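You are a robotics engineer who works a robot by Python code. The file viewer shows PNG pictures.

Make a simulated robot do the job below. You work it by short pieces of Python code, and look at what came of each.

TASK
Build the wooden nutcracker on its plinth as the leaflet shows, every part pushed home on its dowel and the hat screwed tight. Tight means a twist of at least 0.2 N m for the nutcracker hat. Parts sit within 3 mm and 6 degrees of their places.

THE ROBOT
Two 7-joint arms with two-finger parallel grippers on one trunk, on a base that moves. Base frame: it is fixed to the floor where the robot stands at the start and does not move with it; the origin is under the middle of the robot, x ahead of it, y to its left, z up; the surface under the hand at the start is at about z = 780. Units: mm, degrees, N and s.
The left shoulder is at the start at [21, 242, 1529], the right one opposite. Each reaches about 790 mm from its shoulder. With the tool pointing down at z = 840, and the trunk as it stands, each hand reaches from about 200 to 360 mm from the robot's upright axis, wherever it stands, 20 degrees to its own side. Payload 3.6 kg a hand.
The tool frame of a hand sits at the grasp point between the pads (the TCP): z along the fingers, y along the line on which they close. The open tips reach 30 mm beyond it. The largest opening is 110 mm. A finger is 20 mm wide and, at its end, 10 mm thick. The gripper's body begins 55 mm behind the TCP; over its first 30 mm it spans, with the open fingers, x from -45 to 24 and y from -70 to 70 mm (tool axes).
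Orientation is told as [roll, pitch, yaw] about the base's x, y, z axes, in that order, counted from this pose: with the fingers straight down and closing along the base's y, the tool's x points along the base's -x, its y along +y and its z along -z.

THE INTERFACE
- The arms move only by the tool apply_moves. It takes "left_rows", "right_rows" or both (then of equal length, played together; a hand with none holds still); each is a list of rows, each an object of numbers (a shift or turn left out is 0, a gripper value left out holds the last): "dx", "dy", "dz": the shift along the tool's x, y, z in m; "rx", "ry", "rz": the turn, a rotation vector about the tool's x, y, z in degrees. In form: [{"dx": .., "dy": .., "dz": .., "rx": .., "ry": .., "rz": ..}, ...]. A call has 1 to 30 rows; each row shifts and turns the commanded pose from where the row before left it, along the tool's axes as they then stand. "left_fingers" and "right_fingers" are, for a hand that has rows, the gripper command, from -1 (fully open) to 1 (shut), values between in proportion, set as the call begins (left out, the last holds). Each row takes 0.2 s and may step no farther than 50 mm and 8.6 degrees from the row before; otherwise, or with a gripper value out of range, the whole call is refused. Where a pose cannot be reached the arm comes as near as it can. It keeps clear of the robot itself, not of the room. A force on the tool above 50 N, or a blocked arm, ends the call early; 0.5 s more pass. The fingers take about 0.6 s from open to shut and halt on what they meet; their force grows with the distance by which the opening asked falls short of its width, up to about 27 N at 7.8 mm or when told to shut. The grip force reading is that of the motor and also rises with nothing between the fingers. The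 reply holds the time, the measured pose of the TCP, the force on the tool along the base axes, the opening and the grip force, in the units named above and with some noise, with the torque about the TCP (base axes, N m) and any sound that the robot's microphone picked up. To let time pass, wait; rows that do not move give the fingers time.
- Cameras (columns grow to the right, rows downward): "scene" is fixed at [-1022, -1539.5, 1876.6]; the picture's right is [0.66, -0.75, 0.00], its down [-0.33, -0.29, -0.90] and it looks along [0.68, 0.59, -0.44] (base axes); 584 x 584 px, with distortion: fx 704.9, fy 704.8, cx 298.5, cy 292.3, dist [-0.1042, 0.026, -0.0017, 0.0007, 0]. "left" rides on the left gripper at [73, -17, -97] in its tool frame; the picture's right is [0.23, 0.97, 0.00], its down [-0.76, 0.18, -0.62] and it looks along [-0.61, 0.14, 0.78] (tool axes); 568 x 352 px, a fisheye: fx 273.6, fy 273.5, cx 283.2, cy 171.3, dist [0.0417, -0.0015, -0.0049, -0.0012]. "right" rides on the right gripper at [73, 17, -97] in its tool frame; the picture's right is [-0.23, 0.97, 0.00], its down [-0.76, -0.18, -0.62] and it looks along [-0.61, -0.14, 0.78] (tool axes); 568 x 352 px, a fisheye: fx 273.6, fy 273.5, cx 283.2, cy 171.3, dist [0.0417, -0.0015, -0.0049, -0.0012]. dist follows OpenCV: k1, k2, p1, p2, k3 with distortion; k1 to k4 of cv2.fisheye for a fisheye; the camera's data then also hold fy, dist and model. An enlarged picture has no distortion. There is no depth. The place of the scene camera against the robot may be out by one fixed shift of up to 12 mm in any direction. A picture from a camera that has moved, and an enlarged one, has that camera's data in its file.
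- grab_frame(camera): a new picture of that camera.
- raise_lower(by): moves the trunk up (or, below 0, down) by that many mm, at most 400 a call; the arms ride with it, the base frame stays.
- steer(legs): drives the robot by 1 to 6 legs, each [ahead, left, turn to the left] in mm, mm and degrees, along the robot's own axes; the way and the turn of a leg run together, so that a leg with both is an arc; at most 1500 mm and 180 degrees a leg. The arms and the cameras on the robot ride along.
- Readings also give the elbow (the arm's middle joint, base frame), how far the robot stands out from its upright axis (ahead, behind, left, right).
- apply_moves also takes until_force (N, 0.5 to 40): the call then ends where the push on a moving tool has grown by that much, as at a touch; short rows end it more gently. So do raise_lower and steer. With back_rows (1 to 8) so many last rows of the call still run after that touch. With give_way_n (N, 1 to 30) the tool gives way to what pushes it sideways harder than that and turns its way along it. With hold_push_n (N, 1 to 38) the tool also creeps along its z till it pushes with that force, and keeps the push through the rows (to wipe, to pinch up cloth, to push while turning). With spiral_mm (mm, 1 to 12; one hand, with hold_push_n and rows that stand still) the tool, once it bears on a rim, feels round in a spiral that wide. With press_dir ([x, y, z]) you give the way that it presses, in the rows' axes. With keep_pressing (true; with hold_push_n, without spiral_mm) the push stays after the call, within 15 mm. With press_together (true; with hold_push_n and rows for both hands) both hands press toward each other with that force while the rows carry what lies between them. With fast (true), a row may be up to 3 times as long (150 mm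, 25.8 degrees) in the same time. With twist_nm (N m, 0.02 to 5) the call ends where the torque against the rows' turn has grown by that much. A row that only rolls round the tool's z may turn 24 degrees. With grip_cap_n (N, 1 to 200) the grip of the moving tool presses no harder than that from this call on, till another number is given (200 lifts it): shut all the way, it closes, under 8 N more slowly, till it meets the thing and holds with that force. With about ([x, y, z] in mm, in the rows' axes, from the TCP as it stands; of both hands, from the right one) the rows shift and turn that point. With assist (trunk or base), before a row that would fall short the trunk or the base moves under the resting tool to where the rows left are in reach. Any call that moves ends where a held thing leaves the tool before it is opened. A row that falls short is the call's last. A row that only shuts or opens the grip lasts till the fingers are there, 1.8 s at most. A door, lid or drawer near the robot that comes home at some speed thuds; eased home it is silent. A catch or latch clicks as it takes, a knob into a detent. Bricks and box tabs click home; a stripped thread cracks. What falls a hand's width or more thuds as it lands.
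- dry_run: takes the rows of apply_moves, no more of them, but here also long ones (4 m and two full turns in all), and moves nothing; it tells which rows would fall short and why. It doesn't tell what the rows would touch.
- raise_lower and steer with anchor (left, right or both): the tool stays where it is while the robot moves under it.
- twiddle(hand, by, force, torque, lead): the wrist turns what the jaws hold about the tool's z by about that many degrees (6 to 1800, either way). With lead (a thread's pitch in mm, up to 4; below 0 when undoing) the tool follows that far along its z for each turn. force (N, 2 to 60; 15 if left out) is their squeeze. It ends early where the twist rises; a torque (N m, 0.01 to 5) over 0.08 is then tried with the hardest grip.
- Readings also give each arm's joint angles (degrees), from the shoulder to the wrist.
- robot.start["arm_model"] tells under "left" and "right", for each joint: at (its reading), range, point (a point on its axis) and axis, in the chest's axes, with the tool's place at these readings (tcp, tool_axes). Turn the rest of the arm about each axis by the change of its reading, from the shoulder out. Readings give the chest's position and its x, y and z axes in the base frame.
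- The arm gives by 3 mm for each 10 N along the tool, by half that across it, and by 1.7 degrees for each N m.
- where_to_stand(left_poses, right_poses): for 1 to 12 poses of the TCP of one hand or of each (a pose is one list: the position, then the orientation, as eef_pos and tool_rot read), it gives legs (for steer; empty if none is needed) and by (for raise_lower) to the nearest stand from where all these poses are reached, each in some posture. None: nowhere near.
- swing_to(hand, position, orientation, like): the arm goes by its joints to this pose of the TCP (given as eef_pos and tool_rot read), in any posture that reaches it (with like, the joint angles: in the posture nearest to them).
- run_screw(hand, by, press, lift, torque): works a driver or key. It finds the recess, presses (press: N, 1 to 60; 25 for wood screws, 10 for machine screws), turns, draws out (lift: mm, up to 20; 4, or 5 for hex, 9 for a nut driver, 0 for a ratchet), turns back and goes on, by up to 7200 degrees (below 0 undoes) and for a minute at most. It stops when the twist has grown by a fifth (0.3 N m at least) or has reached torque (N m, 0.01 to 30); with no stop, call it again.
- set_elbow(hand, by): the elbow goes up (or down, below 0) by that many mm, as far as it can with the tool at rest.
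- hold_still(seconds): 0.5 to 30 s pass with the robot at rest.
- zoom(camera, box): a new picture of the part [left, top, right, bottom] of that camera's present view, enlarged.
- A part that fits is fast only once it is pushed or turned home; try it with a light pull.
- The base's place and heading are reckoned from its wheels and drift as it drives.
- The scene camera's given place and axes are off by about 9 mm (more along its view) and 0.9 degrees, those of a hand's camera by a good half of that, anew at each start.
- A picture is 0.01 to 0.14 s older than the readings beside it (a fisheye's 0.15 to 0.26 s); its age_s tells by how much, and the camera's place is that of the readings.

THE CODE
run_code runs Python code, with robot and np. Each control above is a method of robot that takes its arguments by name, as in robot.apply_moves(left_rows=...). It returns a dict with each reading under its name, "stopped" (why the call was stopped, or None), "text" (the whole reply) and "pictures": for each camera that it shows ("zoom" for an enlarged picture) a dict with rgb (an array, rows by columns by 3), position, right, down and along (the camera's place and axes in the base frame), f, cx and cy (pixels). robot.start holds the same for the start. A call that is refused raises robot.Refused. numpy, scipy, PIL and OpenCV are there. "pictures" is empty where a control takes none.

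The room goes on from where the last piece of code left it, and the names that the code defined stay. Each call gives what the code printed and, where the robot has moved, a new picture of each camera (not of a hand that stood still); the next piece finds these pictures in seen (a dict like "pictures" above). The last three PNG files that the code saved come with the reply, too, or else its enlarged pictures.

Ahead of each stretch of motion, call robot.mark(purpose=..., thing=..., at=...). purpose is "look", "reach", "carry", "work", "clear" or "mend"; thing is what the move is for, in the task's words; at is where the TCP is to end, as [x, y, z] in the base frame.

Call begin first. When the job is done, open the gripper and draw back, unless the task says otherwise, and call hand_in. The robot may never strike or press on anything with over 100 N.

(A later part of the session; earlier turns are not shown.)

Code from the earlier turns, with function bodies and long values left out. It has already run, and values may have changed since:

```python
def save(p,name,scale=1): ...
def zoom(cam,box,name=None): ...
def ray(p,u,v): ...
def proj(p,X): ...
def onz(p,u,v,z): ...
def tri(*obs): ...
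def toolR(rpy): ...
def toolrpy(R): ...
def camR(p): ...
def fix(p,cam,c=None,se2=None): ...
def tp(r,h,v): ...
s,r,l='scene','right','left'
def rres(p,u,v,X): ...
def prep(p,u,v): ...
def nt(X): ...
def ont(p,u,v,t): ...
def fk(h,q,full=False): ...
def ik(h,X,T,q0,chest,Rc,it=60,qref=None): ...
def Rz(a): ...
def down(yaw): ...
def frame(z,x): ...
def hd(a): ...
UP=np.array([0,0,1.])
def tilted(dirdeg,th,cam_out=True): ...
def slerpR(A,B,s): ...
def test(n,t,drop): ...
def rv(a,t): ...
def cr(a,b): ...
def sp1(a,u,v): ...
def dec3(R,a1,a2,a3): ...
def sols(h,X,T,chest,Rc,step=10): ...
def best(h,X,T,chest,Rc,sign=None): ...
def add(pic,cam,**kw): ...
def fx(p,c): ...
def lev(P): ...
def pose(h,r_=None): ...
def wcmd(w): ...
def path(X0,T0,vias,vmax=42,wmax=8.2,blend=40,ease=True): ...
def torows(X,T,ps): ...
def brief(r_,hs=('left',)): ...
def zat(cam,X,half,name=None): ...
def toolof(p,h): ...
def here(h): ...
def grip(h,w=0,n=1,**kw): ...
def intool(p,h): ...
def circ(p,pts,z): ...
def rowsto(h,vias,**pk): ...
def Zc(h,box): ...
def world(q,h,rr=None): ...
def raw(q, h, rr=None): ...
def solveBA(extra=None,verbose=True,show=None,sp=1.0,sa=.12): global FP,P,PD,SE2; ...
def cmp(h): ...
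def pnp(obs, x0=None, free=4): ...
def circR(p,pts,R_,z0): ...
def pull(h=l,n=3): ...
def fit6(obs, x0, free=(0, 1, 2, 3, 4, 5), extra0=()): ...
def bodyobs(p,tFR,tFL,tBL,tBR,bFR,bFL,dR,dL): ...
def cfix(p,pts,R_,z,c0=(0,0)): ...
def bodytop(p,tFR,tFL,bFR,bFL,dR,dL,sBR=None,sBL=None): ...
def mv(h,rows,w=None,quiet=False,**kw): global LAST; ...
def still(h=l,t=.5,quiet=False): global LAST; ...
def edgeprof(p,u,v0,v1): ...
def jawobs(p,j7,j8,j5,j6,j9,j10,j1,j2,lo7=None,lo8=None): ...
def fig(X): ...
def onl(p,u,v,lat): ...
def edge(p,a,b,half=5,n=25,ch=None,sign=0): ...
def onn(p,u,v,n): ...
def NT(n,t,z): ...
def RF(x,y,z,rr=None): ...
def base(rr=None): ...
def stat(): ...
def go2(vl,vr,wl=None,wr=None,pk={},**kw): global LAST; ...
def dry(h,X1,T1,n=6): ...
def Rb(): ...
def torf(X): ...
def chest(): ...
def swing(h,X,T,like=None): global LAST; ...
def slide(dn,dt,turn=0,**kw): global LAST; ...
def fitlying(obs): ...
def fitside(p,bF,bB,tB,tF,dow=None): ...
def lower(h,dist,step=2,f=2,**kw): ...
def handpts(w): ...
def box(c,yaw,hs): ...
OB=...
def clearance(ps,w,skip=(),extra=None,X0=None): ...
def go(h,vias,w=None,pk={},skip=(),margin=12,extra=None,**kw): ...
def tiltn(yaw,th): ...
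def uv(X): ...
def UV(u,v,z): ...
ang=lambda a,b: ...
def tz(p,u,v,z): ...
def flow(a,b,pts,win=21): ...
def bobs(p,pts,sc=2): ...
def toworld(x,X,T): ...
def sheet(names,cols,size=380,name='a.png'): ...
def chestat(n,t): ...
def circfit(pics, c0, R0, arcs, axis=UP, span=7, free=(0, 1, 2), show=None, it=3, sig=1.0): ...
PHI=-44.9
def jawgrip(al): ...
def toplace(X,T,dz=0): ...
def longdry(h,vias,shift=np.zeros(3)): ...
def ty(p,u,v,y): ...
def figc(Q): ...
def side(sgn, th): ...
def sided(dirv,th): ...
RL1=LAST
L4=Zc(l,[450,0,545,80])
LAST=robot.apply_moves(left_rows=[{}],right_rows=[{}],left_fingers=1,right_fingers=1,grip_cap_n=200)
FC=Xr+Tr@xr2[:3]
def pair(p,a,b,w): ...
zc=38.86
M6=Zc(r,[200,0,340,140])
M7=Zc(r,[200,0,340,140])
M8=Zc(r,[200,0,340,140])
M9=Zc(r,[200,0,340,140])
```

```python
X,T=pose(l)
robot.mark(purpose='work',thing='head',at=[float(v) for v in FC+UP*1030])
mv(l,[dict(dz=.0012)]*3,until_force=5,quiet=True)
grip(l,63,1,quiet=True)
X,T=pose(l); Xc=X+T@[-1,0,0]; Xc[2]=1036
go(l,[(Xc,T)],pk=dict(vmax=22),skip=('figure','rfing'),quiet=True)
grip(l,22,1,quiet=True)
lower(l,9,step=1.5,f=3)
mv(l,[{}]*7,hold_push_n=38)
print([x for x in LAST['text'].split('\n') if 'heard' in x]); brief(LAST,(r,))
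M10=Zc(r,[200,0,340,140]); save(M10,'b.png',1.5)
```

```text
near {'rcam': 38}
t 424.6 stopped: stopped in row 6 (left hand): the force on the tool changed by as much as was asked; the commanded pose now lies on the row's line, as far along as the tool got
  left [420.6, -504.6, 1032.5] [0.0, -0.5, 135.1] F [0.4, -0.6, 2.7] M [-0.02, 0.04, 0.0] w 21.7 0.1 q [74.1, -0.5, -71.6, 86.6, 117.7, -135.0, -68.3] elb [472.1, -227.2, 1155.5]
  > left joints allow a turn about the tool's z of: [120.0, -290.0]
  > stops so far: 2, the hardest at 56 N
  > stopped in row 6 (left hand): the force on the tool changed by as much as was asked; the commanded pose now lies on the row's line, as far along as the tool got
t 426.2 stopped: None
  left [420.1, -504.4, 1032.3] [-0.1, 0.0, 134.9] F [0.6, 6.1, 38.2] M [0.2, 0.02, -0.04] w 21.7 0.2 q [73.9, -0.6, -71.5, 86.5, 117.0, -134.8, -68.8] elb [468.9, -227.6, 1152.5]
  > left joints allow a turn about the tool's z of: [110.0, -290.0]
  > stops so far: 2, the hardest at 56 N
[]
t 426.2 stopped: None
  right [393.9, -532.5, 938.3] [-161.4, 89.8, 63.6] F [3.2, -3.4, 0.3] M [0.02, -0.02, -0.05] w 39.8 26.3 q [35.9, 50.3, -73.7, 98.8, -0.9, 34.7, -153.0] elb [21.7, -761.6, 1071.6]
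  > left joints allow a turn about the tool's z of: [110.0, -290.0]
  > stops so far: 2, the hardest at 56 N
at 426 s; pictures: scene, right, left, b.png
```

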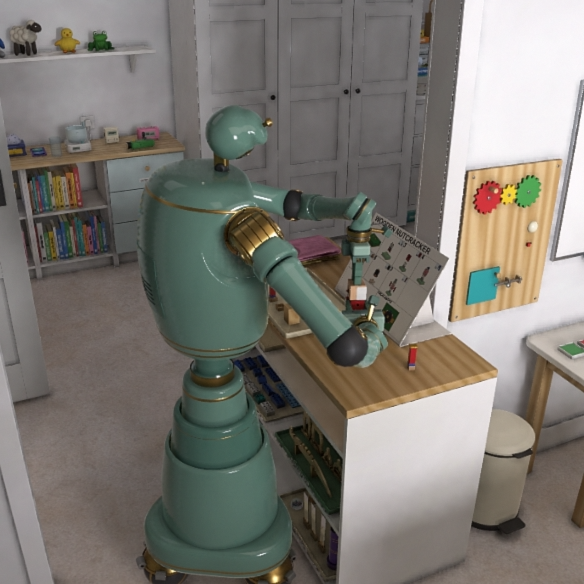

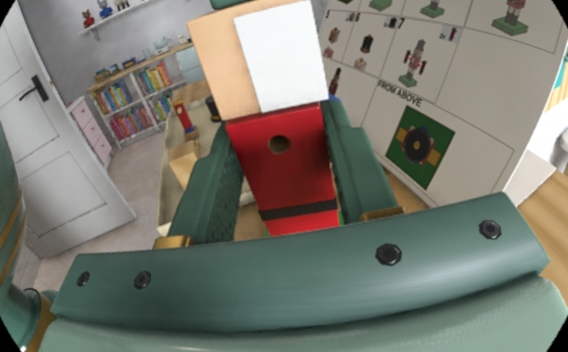

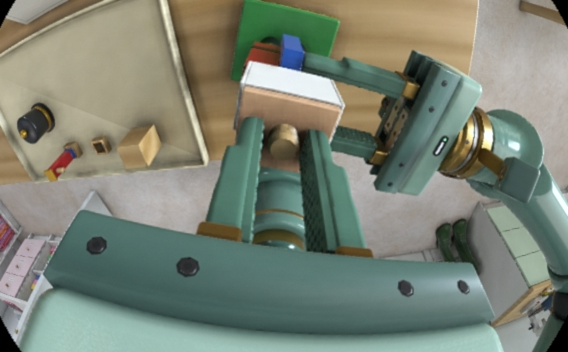

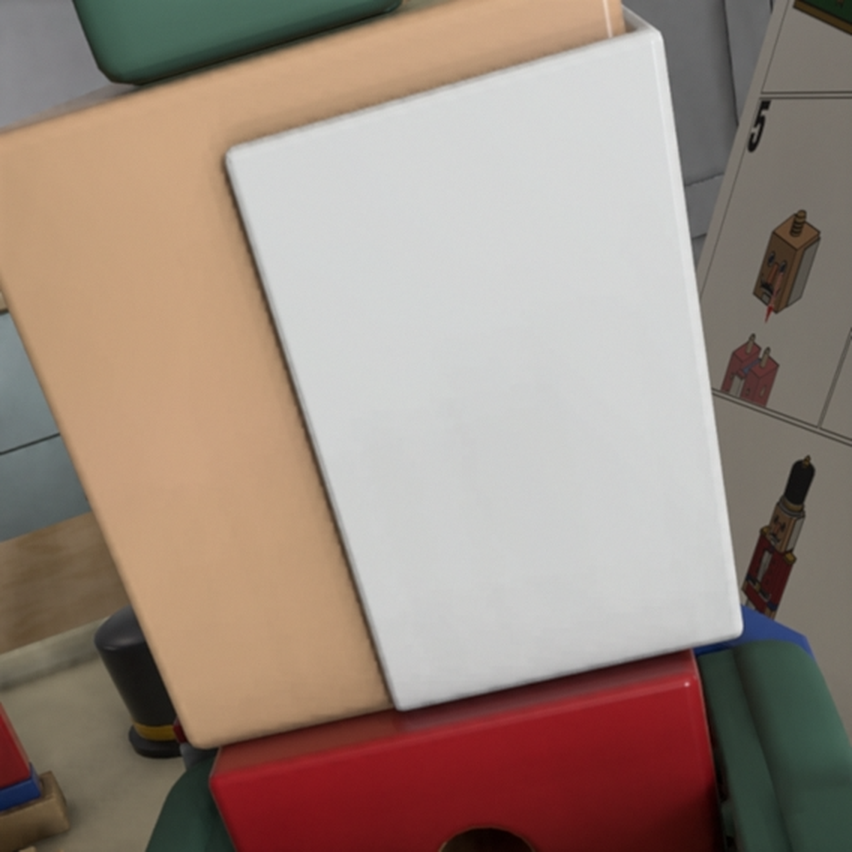

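```python
l4=world(L4,l,RL1); print(nt(onz(l4,529/1.6,551/1.6,843)))
HT=onz(l4,529/1.6,551/1.6,843); HT[2]=0
X,T=pose(l); STUD=X.copy(); print(figc(X))
OB['figure']=box(FC+[0,0,909],PHI,[33,31,106])
Xh=HT+UP*905; Th=down(-135)
vias=[(X+[0,0,42],T,12),(NT(588,-170,1070),down(-200),60),(NT(580,90,980),down(-145),50),(Xh,Th)]
ps=path(X,T,vias,vmax=45); k0=[i for i,(x_,t_) in enumerate(ps) if x_[2]>1050][0]
print(len(ps),{k:round(v) for k,v in clearance(ps[k0:],70).items()},[figc(x_).round().tolist() for x_,t_ in ps[:k0+3]])
rows=[dict(dz=-.013)]+torows(X,T,ps); print(robot.dry_run(left_rows=rows)['text'])
```

```text
[574.08 135.   843.  ]
[  -1.19   -0.69 1032.3 ]
14 {'top': 95, 'front': 115, 'tray': 80, 'arm1': 35, 'block': 160, 'hat': 30, 'figure': 14, 'plinth': 225, 'leaflet': 155, 'arm2': 219, 'rhand': 70, 'rcam': 65, 'rfing': 79} [[-1.0, -1.0, 1055.0], [-9.0, 19.0, 1074.0], [-23.0, 55.0, 1072.0]]
every row is in reach
at 426 s; pictures: scene
```

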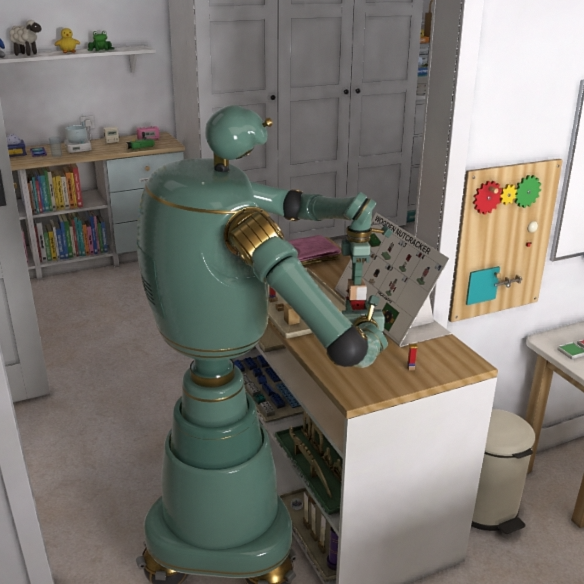

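```python
robot.mark(purpose='clear',thing='head',at=[float(v) for v in X+[0,0,30]])
mv(l,[dict(dz=-.012),dict(dz=-.016),dict(dz=-.016)],quiet=True); print(figc(pose(l)[0]))
robot.mark(purpose='reach',thing='hat',at=[float(v) for v in HT+UP*832])
go(l,[(NT(588,-180,1072),down(-205),60),(NT(578,90,980),down(-145),50),(Xh,Th)],w=70,pk=dict(vmax=45),margin=10)
still(l,quiet=True); RN1=LAST
N1=Zc(l,[210,20,370,180]); save(N1,'a.png',2)
N2=Zc(r,[170,0,350,150]); save(N2,'b.png',1.5)
```

```text
[   0.51   -0.41 1062.  ]
near {'arm1': 35, 'hat': 30, 'figure': 17}
t 430.8 stopped: None
  left [578.5, -109.8, 904.7] [-0.1, -0.3, -135.0] F [0.6, -0.2, -0.7] M [0.0, 0.01, 0.01] w 70.0 0.1 q [49.1, 68.6, -65.1, 109.7, 96.9, -93.0, -41.8] elb [437.8, 133.0, 1165.9]
  > left joints allow a turn about the tool's z of: [130.0, -210.0]
  > stops so far: 2, the hardest at 56 N
at 431 s; pictures: scene, right, left, a.png, b.png
```

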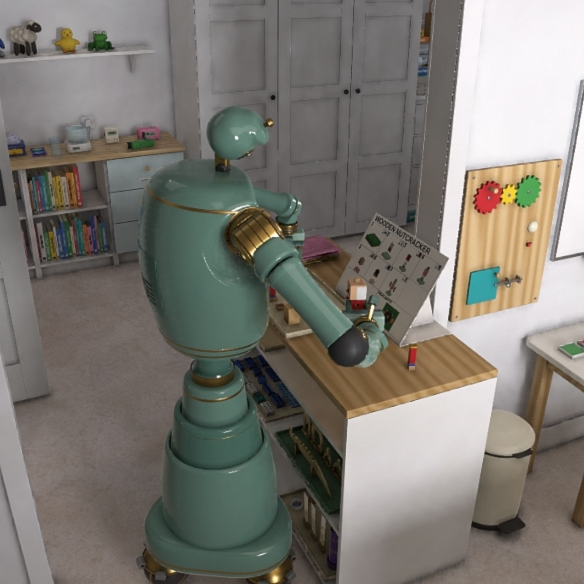

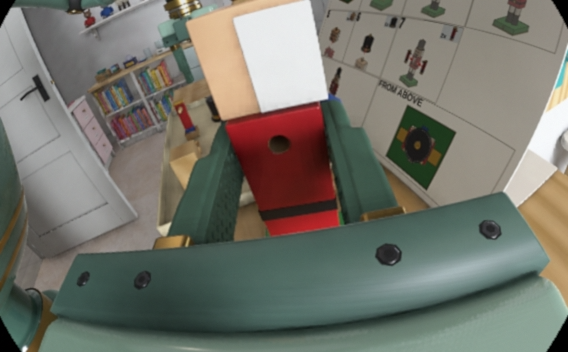

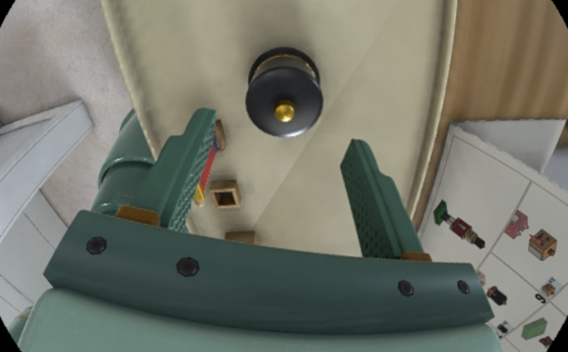

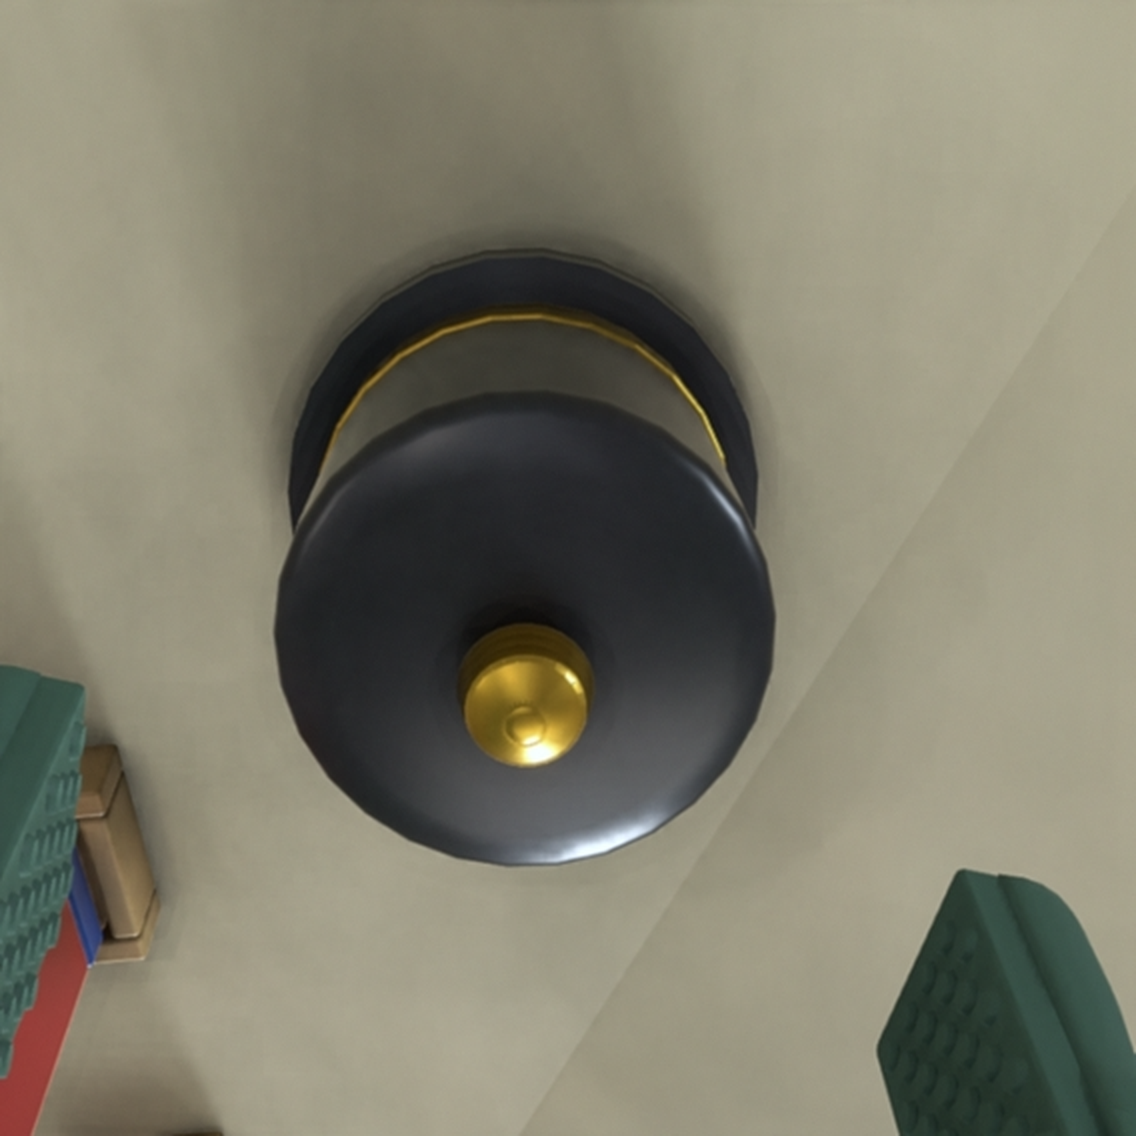

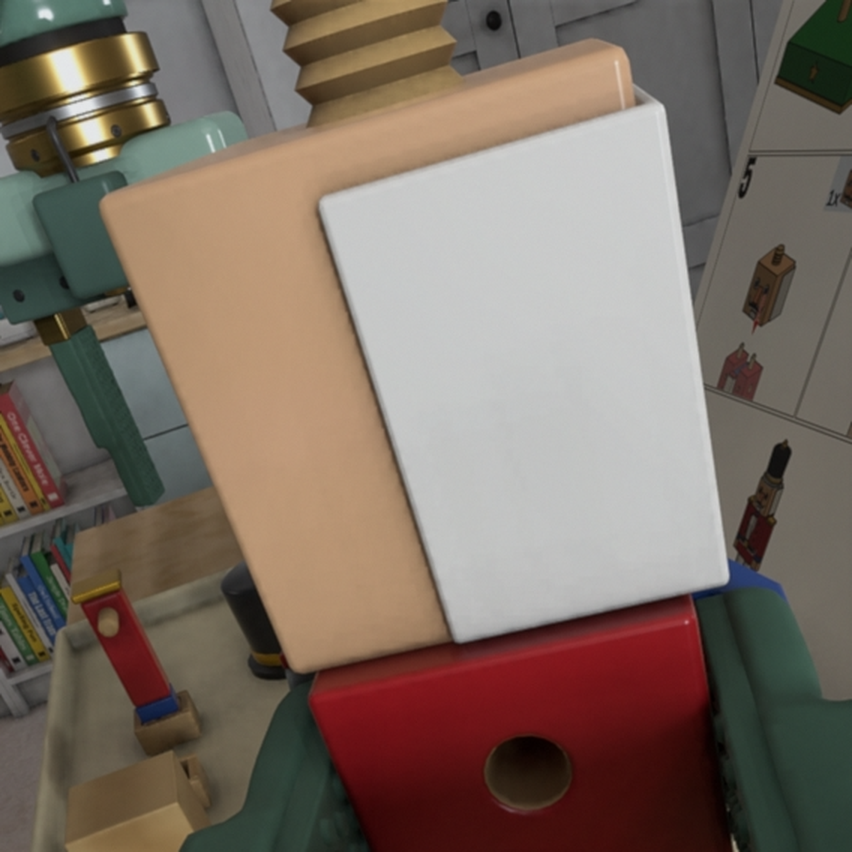

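```python
print('ridges',[tz(N2,u/1.5,v/1.5,zc).round(2).tolist() for u,v in [(296,90),(282,50),(271,10),(456,43),(448,2)]], 'head top',tz(N2,100/1.5,203/1.5,zc-24.7),tz(N2,628/1.5,50/1.5,zc-24.7))
n1=world(N1,l,RN1)
top=np.array([(274,627),(297,733),(360,808),(455,857),(555,864),(652,832),(728,763),(770,678),(775,615),(280,575),(765,560)])/2
brim=np.array([(289,493),(296,440),(312,388),(380,300),(432,268),(487,252),(540,250),(600,261),(690,320),(745,418),(759,478)])/2
for z in (826,829,832): print(z,circ(n1,top,z),onz(n1,525/2,727/2,z+14)[:2])
for z in (782.5,786): print(z,circ(n1,brim,z))
Q,e=tri((n1,525/2,727/2),(l4,529/1.6,551/1.6)); print(Q,e)
```

```text
ridges [[65.4, -8.53, 38.86], [68.55, -8.7, 38.86], [71.54, -8.6, 38.86], [65.35, 7.31, 38.86], [68.39, 7.42, 38.86]] head top [ 61.85 -22.08  14.16] [61.84 21.47 14.16]
826 (array([ 578.54, -112.12]), np.float64(26.47260537453772), np.float64(0.22022109043666305)) [ 577.61 -113.66]
829 (array([ 579.24, -110.94]), np.float64(26.006330220805552), np.float64(0.21634222697009164)) [ 578.39 -112.35]
832 (array([ 579.94, -109.77]), np.float64(25.540055067083447), np.float64(0.2124633635097659)) [ 579.17 -111.04]
782.5 (array([ 578.8, -112.1]), np.float64(29.205262965849037), np.float64(0.34368555898054964))
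786 (array([ 579.45, -111.01]), np.float64(28.7272134747928), np.float64(0.33805990490482785))
[ 578.52 -111.49  844.46] [0.3, 0.3]
at 431 s; pictures: none, as the robot has not moved
```

```python
Xg=np.array([578.8,-111.7,826.]); Tg=down(-135)
go(l,[(Xg+[0,0,45],Tg,8),(Xg,Tg)],pk=dict(vmax=22),skip=('hat','tray','top'),quiet=True)
grip(l,0,1)
still(l,quiet=True); RN3=LAST
N3=Zc(l,[190,50,390,250]); save(N3,'a.png',2)
```

```text
near {'front': 36, 'arm1': 19}
t 433.6 stopped: None
  left [580.0, -113.2, 825.3] [0.3, 0.2, -135.0] F [0.0, 0.4, 1.9] M [0.03, 0.05, 0.02] w 51.4 27.3 q [42.2, 61.9, -66.9, 99.5, 85.6, -82.6, -47.8] elb [435.8, 115.6, 1130.1]
  > left joints allow a turn about the tool's z of: [120.0, -220.0]
  > stops so far: 2, the hardest at 56 N
at 434 s; pictures: scene, right, left, a.png
```

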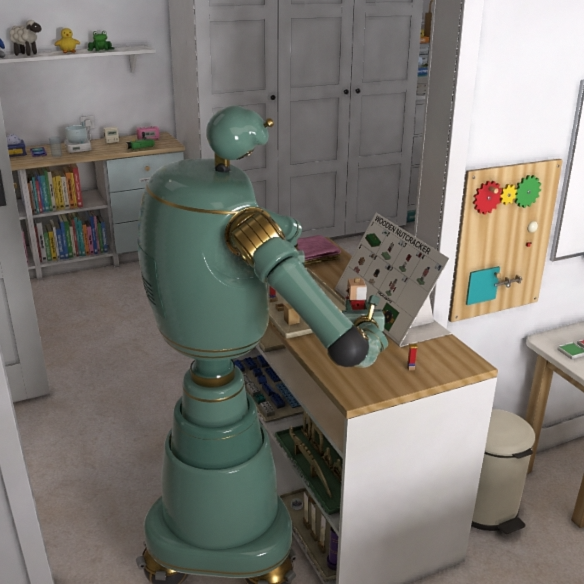

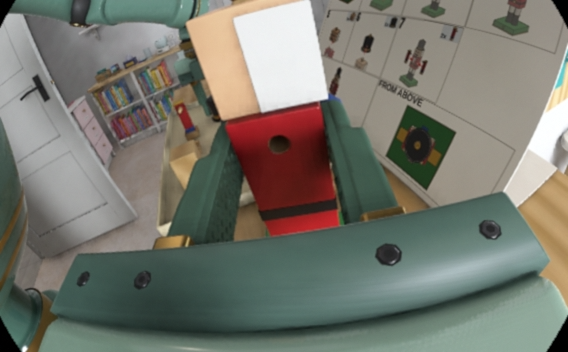

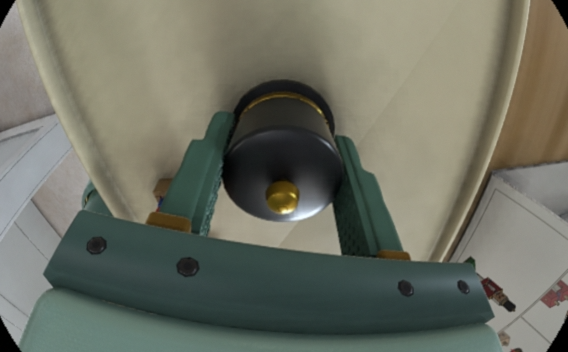

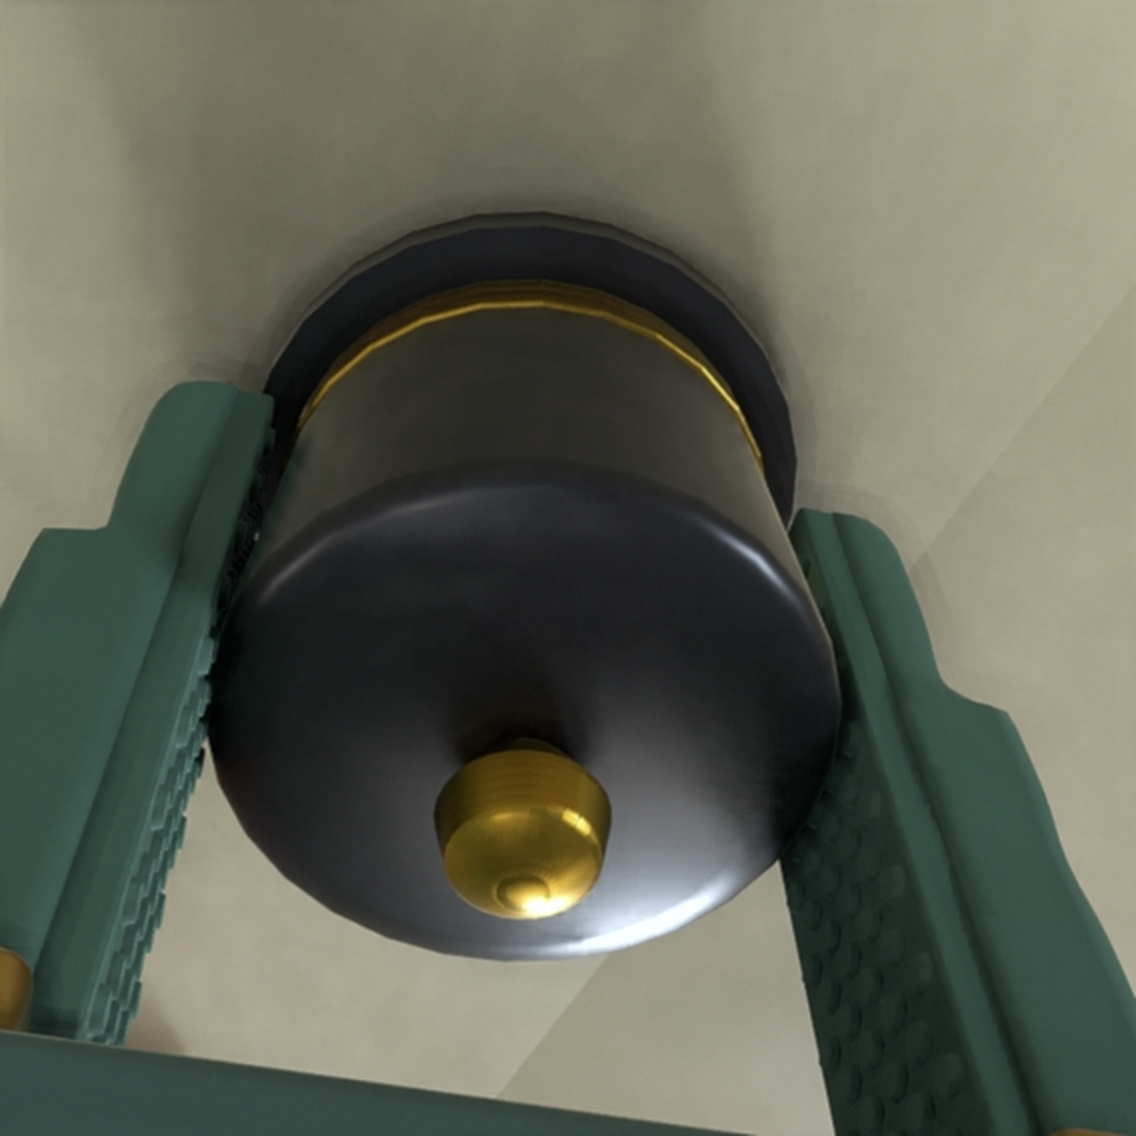

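```python
br=np.array([(268,380),(300,320),(355,266),(412,232),(475,214),(545,212),(608,225),(672,254),(728,298),(767,352),(790,410),(797,462)])/2
for z in (41,43,45): print(z,circ(N3,br,z))
print([tz(N3,523/2,893/2,z).round(2) for z in (-18,-20)])
del OB['hat']
HATP=np.array([[29*np.cos(a),29*np.sin(a),43] for a in np.linspace(0,6.28,9)]+[[0,0,43]])
X,T=pose(l); Xh=FC+UP*1104; Th=down(-44.9)
robot.mark(purpose='carry',thing='hat',at=[float(v) for v in FC+UP*1058])
go(l,[(X+[0,0,120],down(-128),60),(NT(588,-150,1110),down(-65),70),(Xh,Th)],extra=HATP,skip=('top','tray'),pk=dict(vmax=45))
still(l); RN4=LAST
N4=Zc(l,[210,10,370,170]); save(N4,'a.png',2)
N5=Zc(l,[235,25,335,105]); save(N5,'b.png',2)
```

```text
41 (array([0.07, 0.24]), np.float64(28.87355756196582), np.float64(0.3312262326761122))
43 (array([-1.03,  0.5 ]), np.float64(29.308567017326098), np.float64(0.33621649211205096))
45 (array([-2.13,  0.77]), np.float64(29.74357647268636), np.float64(0.34120675154819224))
[array([ -1.83,   0.33, -18.  ]), array([  0.2 ,  -0.15, -20.  ])]
near {'front': 28, 'arm1': 23}
t 437.6 stopped: None
  left [420.7, -503.4, 1101.8] [-0.1, 0.2, -44.8] F [0.4, 0.2, -1.4] M [-0.03, -0.01, 0.02] w 51.4 26.8 q [100.4, 2.4, -89.7, 87.2, 131.2, -110.6, 101.7] elb [497.2, -224.7, 1286.5]
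  > left joints allow a turn about the tool's z of: [300.0, -110.0]
  > stops so far: 2, the hardest at 56 N
t 438.1 stopped: None
  left [420.8, -503.3, 1101.7] [-0.1, 0.2, -44.8] F [0.3, 0.0, -1.0] M [0.01, 0.01, 0.0] w 51.4 26.8 q [100.3, 2.5, -89.6, 87.3, 131.1, -110.6, 101.6] elb [497.2, -224.7, 1286.5]
  > stops so far: 2, the hardest at 56 N
at 438 s; pictures: scene, left, a.png, b.png
```

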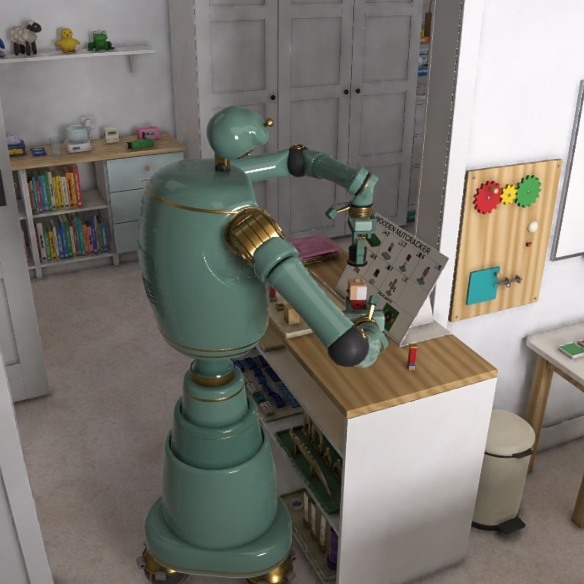

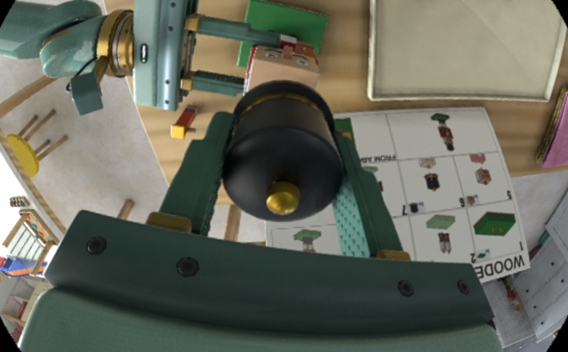

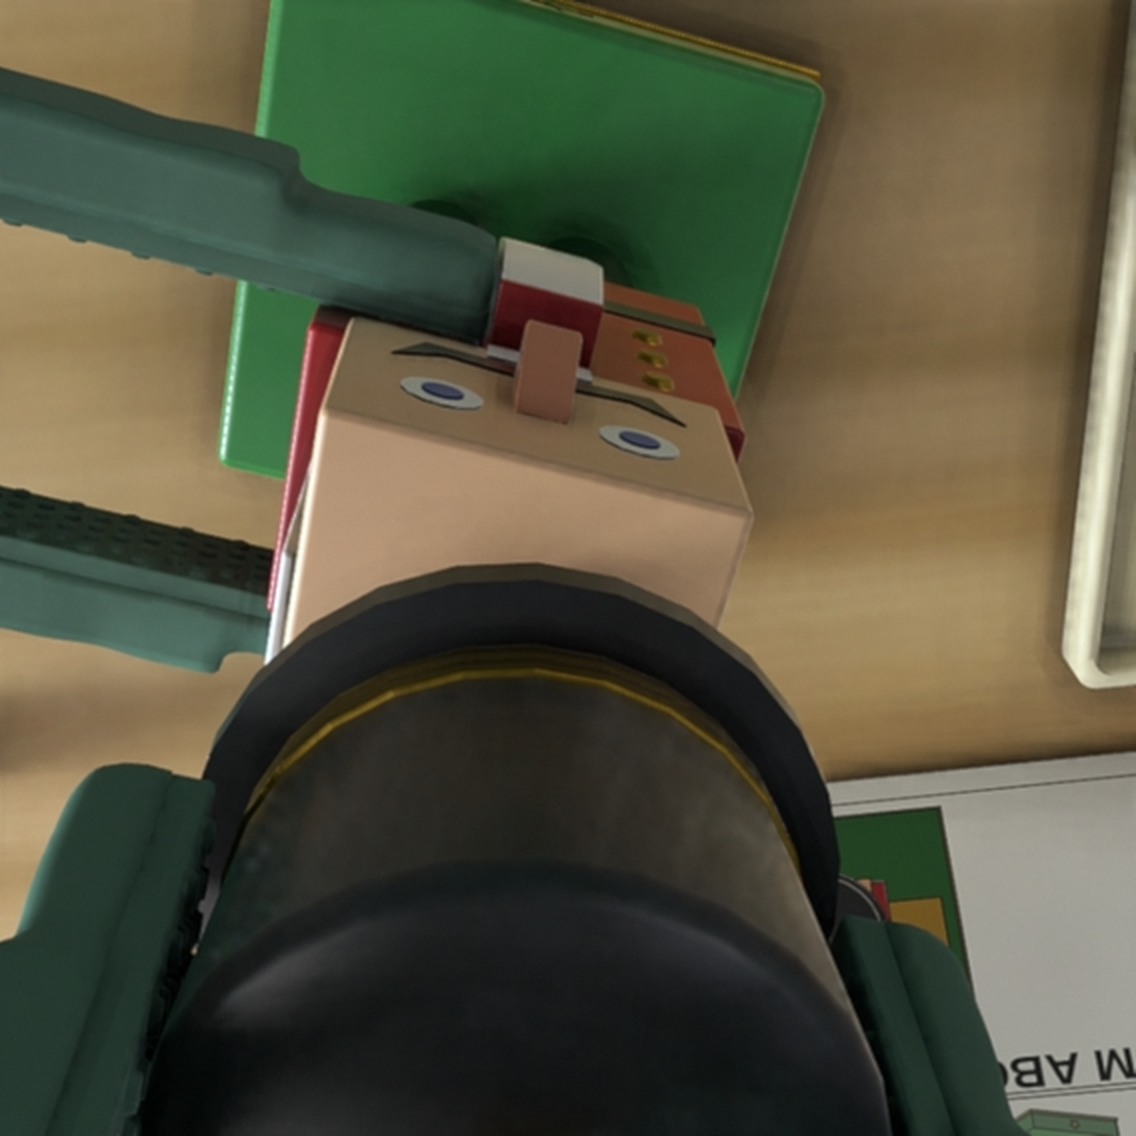

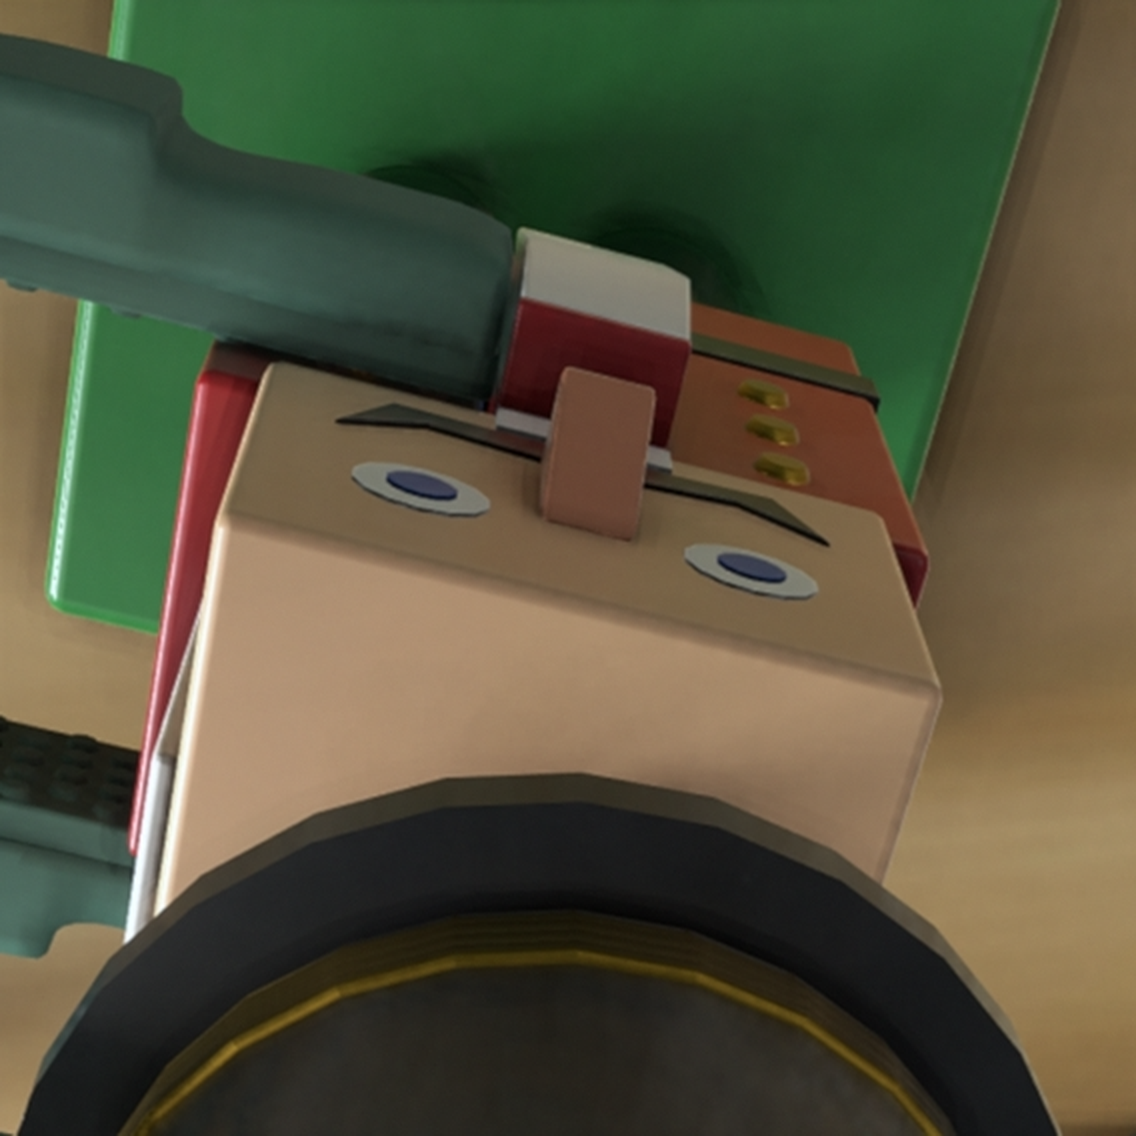

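```python
print(pair(N5,(216/2,517/2),(942/2,690/2),49.2),pair(N5,(272/2,363/2),(879/2,515/2),49.0))
for z in (99,100,101): print(z,tz(N5,216/2,517/2,z).round(2),tz(N5,942/2,690/2,z).round(2),tz(N5,272/2,363/2,z+44).round(2),tz(N5,879/2,515/2,z+44).round(2))
print(pose(l)[1].T@-UP,figc(pose(l)[0]))
```

```text
(array([ 19.43,  -1.23, 100.4 ]), np.float64(-0.34)) (array([ 18.99,  -0.83, 145.  ]), np.float64(-0.17))
99 [ 19.67 -25.77  99.  ] [19.97 23.07 99.  ] [ 19.38 -25.26 143.  ] [ 19.52  23.32 143.  ]
100 [ 19.39 -25.81 100.  ] [ 19.69  23.29 100.  ] [ 19.15 -25.29 144.  ] [ 19.29  23.5  144.  ]
101 [ 19.11 -25.86 101.  ] [ 19.41  23.5  101.  ] [ 18.92 -25.33 145.  ] [ 19.06  23.67 145.  ]
[-0.  0.  1.] [  -1.47    0.59 1101.7 ]
at 438 s; pictures: none, as the robot has not moved
```

```python
X,T=pose(l); X1=X+T@[-1.65,-1.3,0]-[0,0,42]; T1=down(-44.9)
go(l,[(X1,T1)],pk=dict(vmax=15),skip=('figure',))
still(l); RN6=LAST; print(X1)
N6=Zc(l,[230,10,345,115]); save(N6,'a.png',2)
SN6=zoom('scene',[342,263,374,295]); save(SN6,'b.png',2)
```

```text
t 439.2 stopped: None
  left [421.6, -504.7, 1062.0] [-0.2, -0.2, -44.9] F [-0.3, 0.1, -0.1] M [-0.02, 0.0, 0.0] w 51.4 27.1 q [95.5, 2.5, -91.4, 87.7, 124.4, -107.2, 100.3] elb [496.0, -227.0, 1258.5]
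  > left joints allow a turn about the tool's z of: [300.0, -110.0]
  > stops so far: 2, the hardest at 56 N
t 439.7 stopped: None
  left [421.7, -504.6, 1062.1] [-0.2, -0.2, -44.9] F [-0.6, -0.2, -1.2] M [-0.02, 0.02, -0.02] w 51.4 27.3 q [95.5, 2.5, -91.4, 87.7, 124.4, -107.2, 100.3] elb [496.0, -227.0, 1258.5]
  > stops so far: 2, the hardest at 56 N
[ 421.05 -505.39 1059.7 ]
at 440 s; pictures: scene, left, a.png, b.png
```

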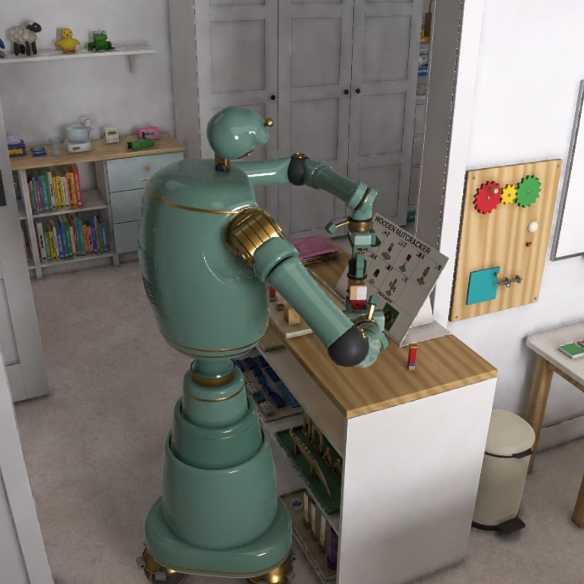

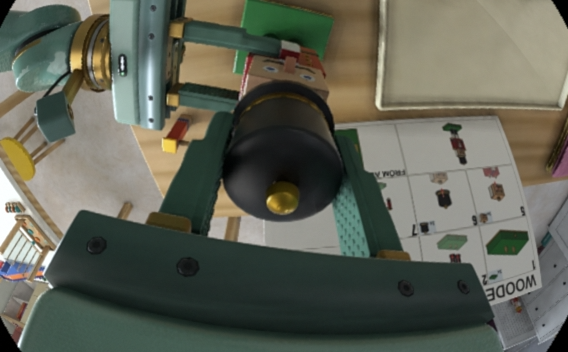

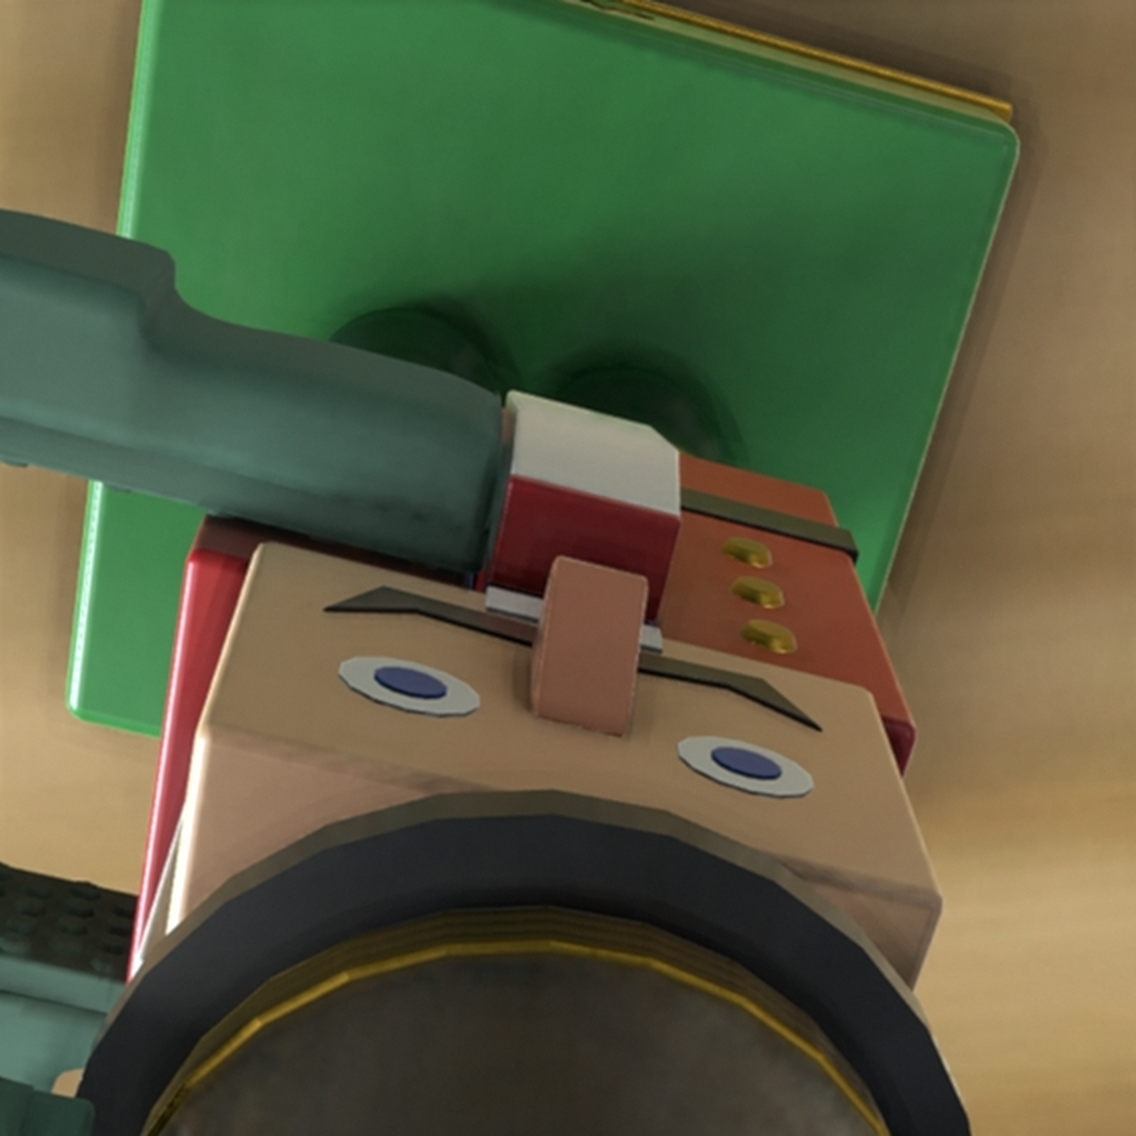

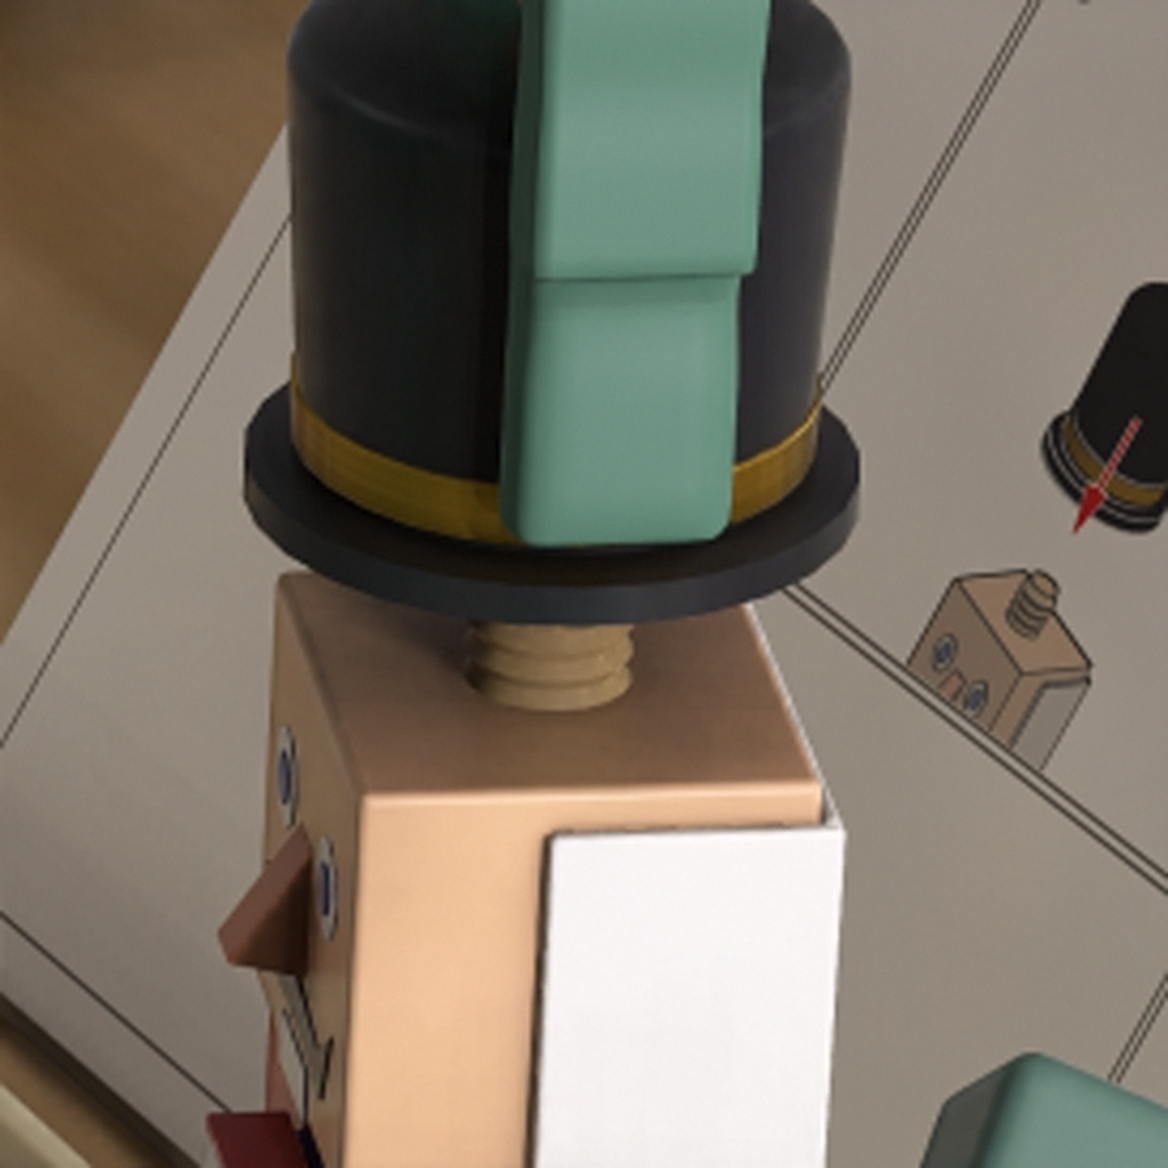

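```python
o=pair(N6,(200/2,733/2),(941/2,904/2),49.2); print(o)
X,T=pose(l); dx=-0.5; dy=o[0][1]-0.15
X1=X+T@[dx,dy,0]; print(dx,dy)
ps=[(X1-[0,0,2],T)]+[(X1-[0,0,2+1.5*k],T) for k in range(1,13)]
mv(l,torows(X,T,ps),until_force=4)
still((l,r)); RN7=LAST
SN7=zoom('scene',[342,263,374,295]); save(SN7,'b.png',1.5)
N7=Zc(r,[170,0,350,150]); save(N7,'a.png',1.5)
```

```text
(array([20.33, -0.66, 60.8 ]), np.float64(-0.19))
-0.5 -0.81
t 442.0 stopped: stopped in row 9 (left hand): the force on the tool changed by as much as was asked; the commanded pose now lies on the row's line, as far along as the tool got
  left [421.4, -507.7, 1053.3] [0.0, 0.0, -44.9] F [0.7, 0.4, -0.8] M [0.1, 0.0, 0.04] w 51.4 27.1 q [94.5, 2.0, -91.9, 86.8, 123.2, -106.6, 99.7] elb [493.4, -226.3, 1254.6]
  > left joints allow a turn about the tool's z of: [300.0, -110.0]
  > stops so far: 2, the hardest at 56 N
  > stopped in row 9 (left hand): the force on the tool changed by as much as was asked; the commanded pose now lies on the row's line, as far along as the tool got
t 442.5 stopped: None
  left [421.2, -507.4, 1053.2] [-0.1, -0.3, -45.1] F [-0.2, -0.5, 0.0] M [0.01, -0.05, -0.01] w 51.4 27.0 q [94.5, 2.1, -91.9, 87.1, 123.0, -106.5, 99.7] elb [496.2, -225.5, 1254.3]
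  right [394.2, -532.6, 938.4] [-136.0, 89.8, 89.1] F [0.3, -0.4, 0.7] M [-0.06, 0.04, -0.02] w 39.8 26.9 q [36.0, 50.4, -73.9, 99.1, -1.0, 34.5, -152.9] elb [19.8, -762.7, 1075.3]
  > stops so far: 2, the hardest at 56 N
at 442 s; pictures: scene, right, left, b.png, a.png
```

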